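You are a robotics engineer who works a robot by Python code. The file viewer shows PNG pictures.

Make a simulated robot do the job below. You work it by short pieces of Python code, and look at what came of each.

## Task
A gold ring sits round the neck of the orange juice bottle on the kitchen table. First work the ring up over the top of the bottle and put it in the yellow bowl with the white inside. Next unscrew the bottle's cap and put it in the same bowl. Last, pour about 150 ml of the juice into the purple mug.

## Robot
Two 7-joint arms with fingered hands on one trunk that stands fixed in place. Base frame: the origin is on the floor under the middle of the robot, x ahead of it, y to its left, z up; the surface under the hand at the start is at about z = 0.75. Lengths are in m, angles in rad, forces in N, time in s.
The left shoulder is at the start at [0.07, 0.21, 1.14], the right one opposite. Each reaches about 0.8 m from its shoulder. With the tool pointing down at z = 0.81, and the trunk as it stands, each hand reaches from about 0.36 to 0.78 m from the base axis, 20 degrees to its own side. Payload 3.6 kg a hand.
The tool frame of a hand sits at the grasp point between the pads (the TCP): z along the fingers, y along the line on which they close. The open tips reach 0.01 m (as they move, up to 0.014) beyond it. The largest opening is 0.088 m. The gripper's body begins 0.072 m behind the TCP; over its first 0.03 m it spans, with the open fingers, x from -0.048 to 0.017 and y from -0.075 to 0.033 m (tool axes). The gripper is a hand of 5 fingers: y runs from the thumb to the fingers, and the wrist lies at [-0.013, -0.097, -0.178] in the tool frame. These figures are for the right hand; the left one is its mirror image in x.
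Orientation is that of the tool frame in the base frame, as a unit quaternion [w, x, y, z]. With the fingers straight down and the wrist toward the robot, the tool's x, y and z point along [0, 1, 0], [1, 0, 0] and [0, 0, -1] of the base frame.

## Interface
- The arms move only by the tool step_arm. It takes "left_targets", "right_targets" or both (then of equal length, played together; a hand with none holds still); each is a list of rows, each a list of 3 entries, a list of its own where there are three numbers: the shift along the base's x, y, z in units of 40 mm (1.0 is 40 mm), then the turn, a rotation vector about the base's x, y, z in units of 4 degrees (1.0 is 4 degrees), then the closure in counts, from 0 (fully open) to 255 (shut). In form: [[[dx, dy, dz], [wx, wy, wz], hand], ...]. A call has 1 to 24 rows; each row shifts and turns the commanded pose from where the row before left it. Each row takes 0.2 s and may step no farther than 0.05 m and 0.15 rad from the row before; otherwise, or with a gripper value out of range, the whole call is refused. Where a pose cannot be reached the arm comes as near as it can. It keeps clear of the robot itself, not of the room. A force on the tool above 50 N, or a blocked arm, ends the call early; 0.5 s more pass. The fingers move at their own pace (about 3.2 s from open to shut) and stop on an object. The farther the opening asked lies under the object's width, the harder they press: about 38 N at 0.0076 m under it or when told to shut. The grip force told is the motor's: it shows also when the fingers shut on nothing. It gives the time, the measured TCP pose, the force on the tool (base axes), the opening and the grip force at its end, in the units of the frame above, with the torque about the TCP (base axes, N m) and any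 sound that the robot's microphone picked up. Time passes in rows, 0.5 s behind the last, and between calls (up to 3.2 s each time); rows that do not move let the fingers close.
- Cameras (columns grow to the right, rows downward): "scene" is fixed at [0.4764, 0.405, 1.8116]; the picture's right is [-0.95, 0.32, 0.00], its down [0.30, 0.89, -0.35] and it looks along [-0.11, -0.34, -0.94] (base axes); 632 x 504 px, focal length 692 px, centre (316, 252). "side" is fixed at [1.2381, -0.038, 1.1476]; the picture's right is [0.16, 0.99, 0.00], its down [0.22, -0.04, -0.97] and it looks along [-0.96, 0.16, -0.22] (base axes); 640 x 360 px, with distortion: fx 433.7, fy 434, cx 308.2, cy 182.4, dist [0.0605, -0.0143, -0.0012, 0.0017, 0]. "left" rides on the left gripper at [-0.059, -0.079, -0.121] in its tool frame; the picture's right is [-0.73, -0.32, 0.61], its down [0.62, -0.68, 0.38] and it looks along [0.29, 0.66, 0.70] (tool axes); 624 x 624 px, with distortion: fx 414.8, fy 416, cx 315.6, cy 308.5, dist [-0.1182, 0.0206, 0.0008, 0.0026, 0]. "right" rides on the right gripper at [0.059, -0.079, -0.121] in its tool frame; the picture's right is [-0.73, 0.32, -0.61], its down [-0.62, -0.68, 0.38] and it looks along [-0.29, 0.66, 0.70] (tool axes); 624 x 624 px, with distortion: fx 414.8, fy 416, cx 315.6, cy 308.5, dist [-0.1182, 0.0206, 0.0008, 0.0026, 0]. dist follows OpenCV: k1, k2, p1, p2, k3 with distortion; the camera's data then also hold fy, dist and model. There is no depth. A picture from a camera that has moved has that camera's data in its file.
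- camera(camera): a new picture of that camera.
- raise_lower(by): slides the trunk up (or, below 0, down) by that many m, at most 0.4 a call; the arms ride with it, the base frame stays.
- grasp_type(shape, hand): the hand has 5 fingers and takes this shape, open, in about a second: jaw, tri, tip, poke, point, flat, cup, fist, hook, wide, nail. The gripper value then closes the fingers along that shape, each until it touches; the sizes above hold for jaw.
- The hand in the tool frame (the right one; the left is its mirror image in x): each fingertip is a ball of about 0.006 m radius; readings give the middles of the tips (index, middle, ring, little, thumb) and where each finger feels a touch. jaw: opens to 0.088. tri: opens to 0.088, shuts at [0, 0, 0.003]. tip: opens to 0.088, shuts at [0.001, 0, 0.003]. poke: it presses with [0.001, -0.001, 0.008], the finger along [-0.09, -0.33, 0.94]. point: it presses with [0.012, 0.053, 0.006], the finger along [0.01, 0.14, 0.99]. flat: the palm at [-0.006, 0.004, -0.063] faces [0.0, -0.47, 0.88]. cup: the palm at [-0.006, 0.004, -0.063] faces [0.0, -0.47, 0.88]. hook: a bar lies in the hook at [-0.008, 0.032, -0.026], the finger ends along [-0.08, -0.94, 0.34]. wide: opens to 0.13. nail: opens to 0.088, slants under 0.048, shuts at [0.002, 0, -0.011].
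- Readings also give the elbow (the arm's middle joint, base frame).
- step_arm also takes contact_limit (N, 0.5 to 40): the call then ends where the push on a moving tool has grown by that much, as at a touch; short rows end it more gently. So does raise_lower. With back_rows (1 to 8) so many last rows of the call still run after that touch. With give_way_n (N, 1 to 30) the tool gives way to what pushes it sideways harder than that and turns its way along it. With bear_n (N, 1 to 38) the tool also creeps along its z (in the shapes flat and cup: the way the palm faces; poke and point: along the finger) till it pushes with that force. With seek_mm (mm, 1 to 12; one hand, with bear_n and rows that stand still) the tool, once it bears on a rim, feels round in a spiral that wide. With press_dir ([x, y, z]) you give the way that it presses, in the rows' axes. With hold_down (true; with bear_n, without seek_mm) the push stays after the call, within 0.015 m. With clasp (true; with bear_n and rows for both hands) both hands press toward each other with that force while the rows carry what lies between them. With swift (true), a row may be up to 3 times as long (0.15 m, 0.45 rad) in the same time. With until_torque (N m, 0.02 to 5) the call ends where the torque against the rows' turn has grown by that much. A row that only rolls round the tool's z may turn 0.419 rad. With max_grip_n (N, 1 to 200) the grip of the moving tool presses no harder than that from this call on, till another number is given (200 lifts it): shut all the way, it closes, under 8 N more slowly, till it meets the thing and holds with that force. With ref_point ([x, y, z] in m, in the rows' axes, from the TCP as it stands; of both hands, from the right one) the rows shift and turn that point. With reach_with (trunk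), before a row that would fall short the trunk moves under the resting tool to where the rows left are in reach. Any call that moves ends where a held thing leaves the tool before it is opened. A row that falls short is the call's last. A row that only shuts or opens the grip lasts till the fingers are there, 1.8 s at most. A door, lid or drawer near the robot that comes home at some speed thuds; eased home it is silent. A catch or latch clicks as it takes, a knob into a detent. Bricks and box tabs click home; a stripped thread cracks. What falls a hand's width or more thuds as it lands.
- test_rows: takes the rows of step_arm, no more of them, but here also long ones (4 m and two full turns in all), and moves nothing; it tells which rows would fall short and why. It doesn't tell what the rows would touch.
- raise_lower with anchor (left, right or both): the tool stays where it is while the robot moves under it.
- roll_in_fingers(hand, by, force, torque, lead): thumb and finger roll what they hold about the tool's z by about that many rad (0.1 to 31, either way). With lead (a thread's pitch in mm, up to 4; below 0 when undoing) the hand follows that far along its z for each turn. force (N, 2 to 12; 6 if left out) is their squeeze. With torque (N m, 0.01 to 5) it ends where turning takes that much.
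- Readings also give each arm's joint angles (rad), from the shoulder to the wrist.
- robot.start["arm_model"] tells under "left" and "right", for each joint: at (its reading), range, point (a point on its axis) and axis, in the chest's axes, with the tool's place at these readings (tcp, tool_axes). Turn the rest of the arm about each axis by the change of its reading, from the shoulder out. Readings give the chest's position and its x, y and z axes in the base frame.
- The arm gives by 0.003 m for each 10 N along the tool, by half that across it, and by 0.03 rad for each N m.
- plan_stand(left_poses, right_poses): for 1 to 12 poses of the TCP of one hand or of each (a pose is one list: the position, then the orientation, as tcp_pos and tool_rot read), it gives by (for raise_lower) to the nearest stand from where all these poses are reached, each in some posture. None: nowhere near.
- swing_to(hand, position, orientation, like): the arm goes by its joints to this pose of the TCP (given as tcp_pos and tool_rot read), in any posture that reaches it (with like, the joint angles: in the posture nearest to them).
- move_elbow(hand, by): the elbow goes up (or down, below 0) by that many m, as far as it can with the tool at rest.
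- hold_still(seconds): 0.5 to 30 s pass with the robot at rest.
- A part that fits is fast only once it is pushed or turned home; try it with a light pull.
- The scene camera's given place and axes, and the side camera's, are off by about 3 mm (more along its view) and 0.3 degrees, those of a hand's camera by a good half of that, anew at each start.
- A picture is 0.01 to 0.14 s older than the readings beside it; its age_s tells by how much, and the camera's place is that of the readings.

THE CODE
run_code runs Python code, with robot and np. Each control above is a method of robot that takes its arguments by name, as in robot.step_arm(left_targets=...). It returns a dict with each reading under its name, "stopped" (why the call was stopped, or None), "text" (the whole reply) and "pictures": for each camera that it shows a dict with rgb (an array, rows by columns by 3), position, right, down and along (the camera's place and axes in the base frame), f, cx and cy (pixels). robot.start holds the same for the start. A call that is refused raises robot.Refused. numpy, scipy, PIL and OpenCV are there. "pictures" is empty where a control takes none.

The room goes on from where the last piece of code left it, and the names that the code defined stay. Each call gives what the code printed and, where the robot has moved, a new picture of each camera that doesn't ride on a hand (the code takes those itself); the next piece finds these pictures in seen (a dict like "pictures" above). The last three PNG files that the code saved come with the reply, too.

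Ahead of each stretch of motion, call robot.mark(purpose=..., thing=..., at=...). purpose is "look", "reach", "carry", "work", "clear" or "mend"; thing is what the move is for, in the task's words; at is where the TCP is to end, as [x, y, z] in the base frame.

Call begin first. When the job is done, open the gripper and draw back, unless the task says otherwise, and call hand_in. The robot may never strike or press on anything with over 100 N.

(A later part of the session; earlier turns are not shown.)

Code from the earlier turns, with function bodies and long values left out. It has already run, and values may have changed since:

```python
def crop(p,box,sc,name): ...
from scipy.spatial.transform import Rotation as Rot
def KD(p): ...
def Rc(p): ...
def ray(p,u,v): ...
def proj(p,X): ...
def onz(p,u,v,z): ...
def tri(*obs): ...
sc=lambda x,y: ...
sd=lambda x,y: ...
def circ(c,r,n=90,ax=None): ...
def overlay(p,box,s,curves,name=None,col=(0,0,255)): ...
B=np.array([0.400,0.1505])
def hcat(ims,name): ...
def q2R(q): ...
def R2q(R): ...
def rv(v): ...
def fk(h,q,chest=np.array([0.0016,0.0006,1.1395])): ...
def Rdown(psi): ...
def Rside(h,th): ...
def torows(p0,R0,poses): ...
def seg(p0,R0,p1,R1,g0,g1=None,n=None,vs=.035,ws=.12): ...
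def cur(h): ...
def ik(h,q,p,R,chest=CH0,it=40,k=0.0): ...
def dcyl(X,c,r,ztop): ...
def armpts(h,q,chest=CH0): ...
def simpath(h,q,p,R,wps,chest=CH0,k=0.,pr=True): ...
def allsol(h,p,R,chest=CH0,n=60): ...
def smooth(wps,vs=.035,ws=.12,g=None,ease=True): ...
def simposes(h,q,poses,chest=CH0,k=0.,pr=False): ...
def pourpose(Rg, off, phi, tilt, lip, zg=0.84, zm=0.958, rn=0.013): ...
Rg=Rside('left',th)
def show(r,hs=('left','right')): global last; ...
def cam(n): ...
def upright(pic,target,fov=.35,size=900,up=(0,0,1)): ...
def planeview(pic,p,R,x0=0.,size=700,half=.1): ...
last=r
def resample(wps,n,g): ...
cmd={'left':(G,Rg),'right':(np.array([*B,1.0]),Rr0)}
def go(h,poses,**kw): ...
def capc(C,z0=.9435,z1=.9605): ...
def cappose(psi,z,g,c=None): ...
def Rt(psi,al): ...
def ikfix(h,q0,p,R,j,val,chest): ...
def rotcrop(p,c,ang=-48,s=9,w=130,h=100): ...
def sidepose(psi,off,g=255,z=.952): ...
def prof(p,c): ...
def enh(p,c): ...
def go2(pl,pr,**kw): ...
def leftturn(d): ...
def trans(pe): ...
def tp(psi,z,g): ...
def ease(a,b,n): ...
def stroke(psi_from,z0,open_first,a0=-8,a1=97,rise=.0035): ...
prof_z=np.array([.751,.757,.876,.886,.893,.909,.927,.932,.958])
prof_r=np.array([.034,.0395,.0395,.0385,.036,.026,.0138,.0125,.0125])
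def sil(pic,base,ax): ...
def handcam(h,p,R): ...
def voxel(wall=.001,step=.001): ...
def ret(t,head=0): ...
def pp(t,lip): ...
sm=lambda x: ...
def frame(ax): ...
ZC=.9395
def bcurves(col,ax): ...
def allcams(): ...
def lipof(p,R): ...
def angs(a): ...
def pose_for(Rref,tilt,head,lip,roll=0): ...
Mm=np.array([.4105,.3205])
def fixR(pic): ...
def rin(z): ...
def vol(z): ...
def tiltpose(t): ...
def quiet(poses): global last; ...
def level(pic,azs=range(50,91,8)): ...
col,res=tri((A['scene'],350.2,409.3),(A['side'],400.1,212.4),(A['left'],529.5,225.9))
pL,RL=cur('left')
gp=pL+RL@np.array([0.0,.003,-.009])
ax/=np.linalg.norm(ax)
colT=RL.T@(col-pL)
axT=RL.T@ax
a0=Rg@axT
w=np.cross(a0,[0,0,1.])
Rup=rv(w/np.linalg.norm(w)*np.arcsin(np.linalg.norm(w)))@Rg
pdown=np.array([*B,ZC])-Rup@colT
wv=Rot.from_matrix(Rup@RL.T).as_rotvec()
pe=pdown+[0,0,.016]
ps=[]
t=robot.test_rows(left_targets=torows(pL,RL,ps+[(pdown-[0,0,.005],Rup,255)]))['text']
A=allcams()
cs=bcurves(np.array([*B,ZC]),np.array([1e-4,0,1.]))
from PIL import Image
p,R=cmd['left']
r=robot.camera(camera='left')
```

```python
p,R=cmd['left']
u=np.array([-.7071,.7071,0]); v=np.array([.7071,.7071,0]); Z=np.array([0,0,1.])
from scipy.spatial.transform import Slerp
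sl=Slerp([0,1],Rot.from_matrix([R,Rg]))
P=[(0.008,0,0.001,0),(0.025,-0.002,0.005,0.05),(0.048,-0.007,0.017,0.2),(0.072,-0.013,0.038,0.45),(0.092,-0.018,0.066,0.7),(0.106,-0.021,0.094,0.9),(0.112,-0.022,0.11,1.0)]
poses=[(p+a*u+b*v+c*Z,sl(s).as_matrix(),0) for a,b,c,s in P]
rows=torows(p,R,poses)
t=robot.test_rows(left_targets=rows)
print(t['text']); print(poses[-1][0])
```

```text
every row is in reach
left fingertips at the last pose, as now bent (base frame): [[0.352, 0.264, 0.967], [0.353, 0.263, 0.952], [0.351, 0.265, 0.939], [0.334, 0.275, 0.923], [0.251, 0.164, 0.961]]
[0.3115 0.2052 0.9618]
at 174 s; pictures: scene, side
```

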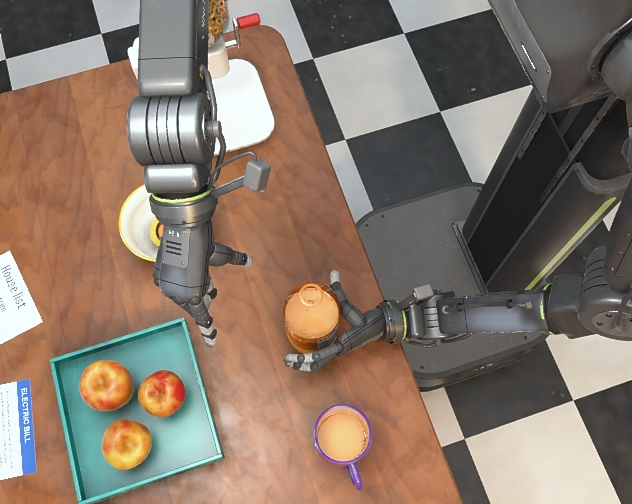

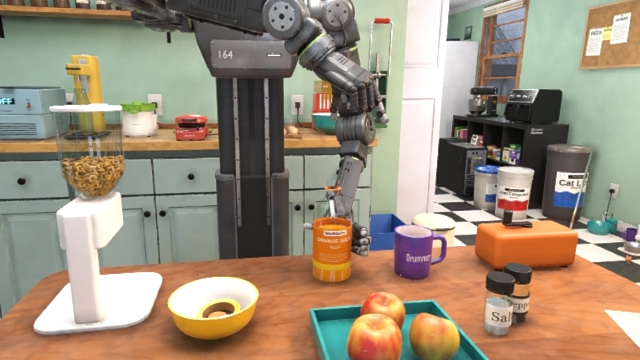

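```python
robot.mark(purpose='clear', thing='orange juice bottle', at=[float(x) for x in poses[-1][0]])
r=go('left',poses)
print([l for l in r['text'].split('\n') if 'sound' in l or 'stop' in l])
pics={}
for n in ('scene','side','right'):
    pics[n]=robot.camera(camera=n)['pictures'][n]
Image.fromarray(pics['right']['rgb']).save('/tmp/fin_right.png')
Image.fromarray(pics['side']['rgb']).crop((150,160,470,350)).resize((1280,760),Image.LANCZOS).save('/tmp/fin_side.png')
Image.fromarray(pics['scene']['rgb']).crop((100,160,440,504)).resize((1020,1032),Image.LANCZOS).save('/tmp/fin_scene.png')
z,arr=level(pics['right']); print(z,vol(z))
```

```text
t 175.6 stopped None chest [0.001, 0.0024, 1.3195]
  left_tcp_pos [0.3105, 0.2043, 0.9631]
  left_tool_rot [0.654, 0.272, 0.652, -0.271]
  left_wrist_force [0.6, 0.1, 0.2]
  left_torque [-0.03, 0.01, 0.0]
  left_opening 0.1295
  left_gripper_force 0.1
  left_shape wide
  left_fingertips [[-0.0056, 0.0706, -0.0118], [0.01, 0.0706, -0.0107], [0.0237, 0.0705, -0.0142], [0.0387, 0.0659, -0.0325], [0.0004, -0.0703, -0.0127]]
  left_joint angles [-0.787, 0.611, -0.298, 1.979, 0.909, 0.654, 0.976]
  left_elbow [-0.0925, 0.3808, 1.1185]
  left joints allow a turn about the tool's z of [1.396, -0.524]
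[]
0.7954154386808254 153.67427061899022
at 176 s; pictures: scene, side, fin_right.png, fin_side.png, fin_scene.png
```

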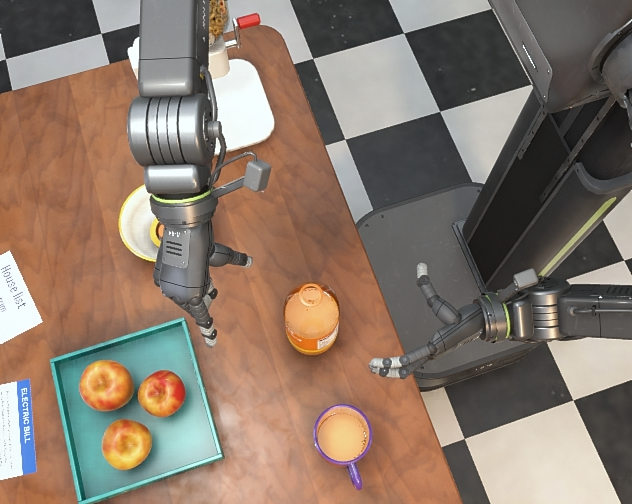

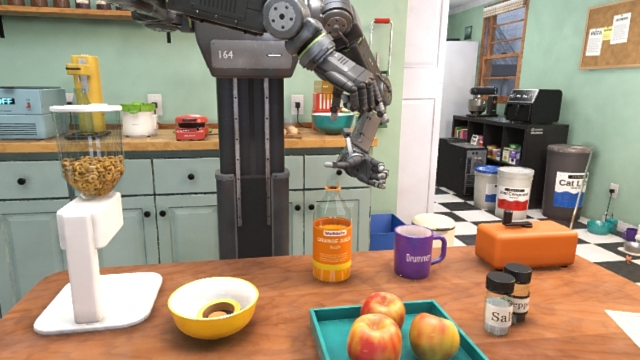

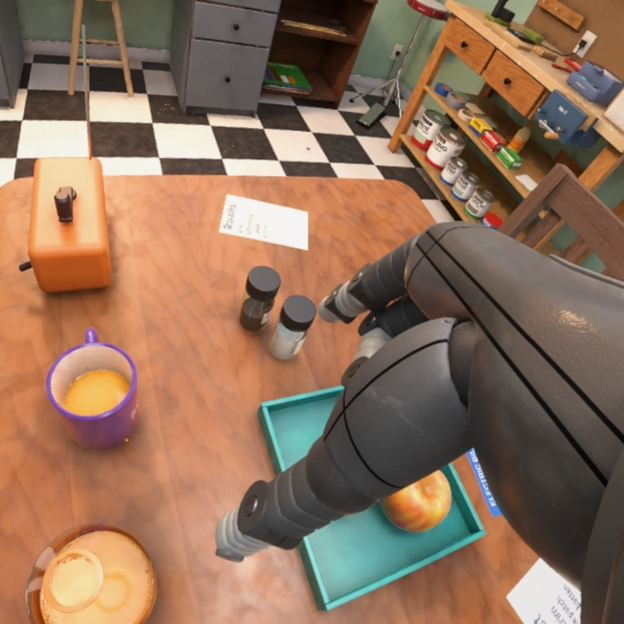

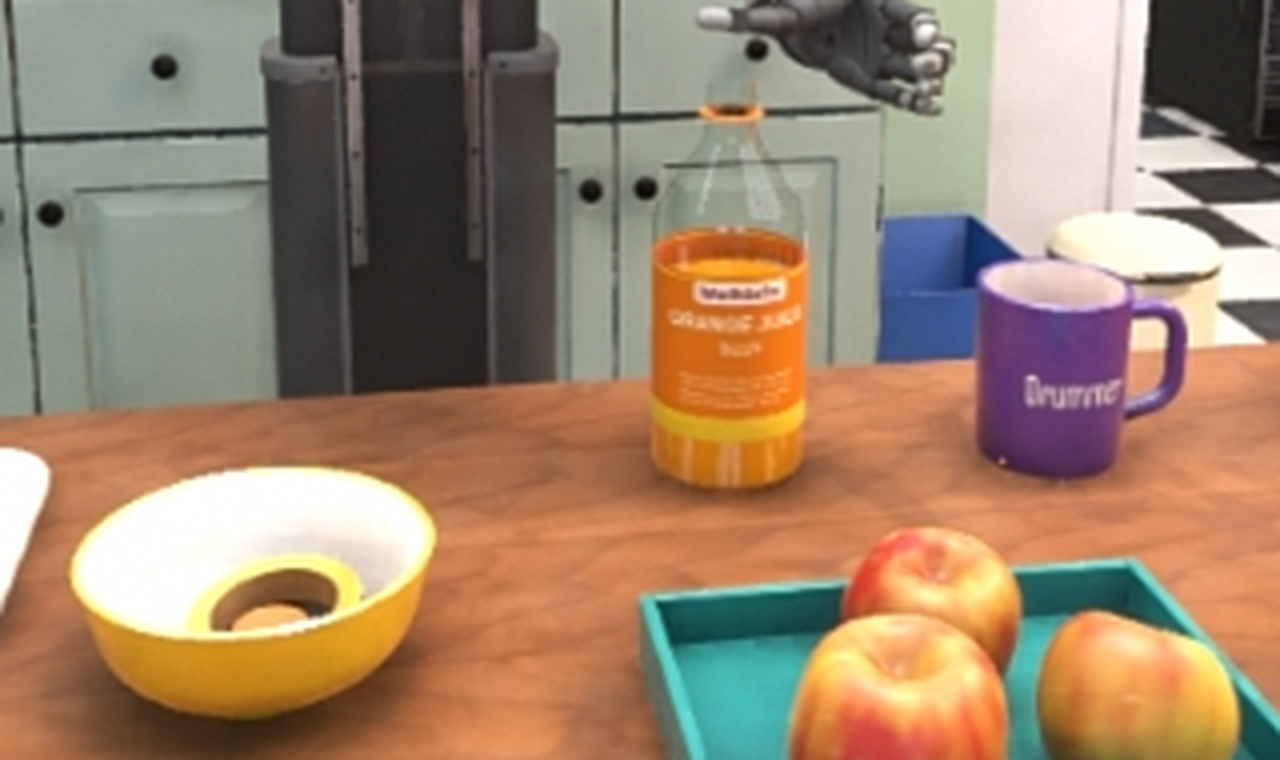

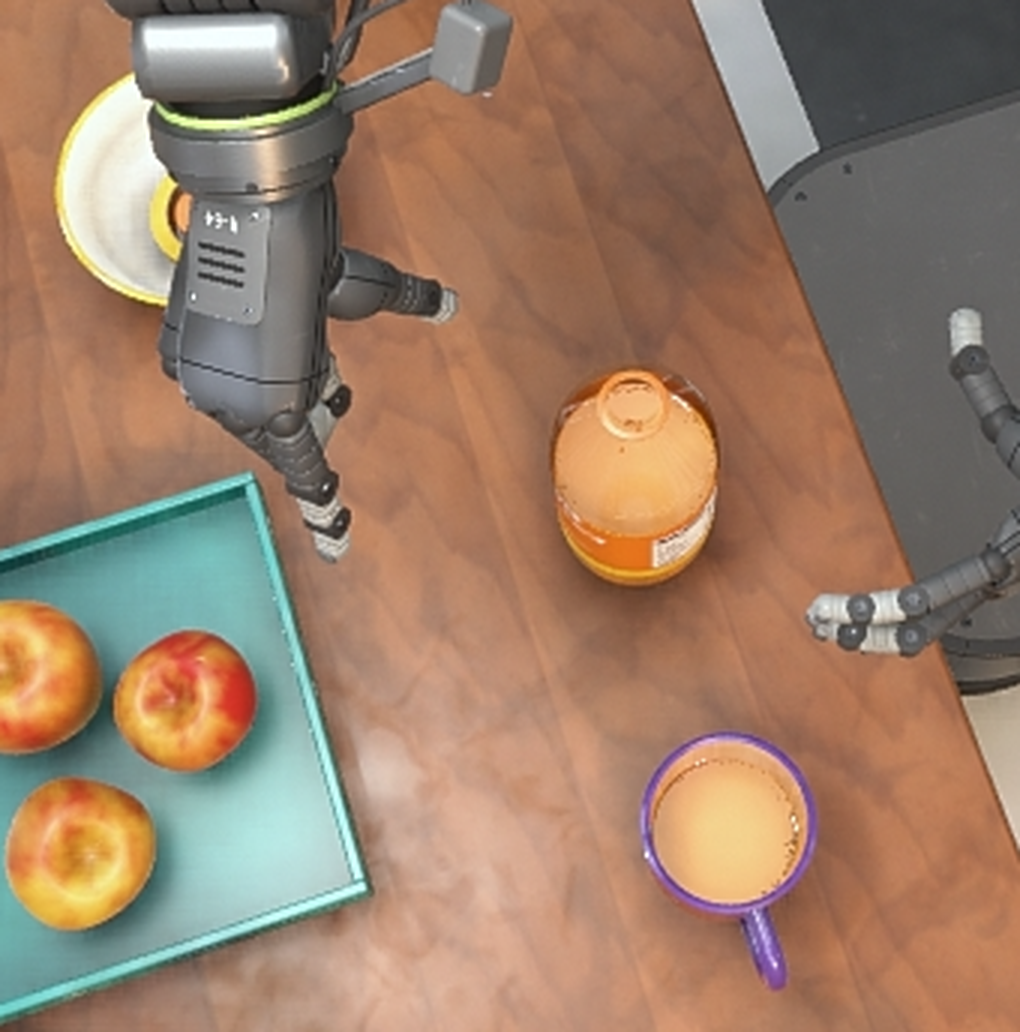

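Request:
hand_in()

```text
Handed in.
```

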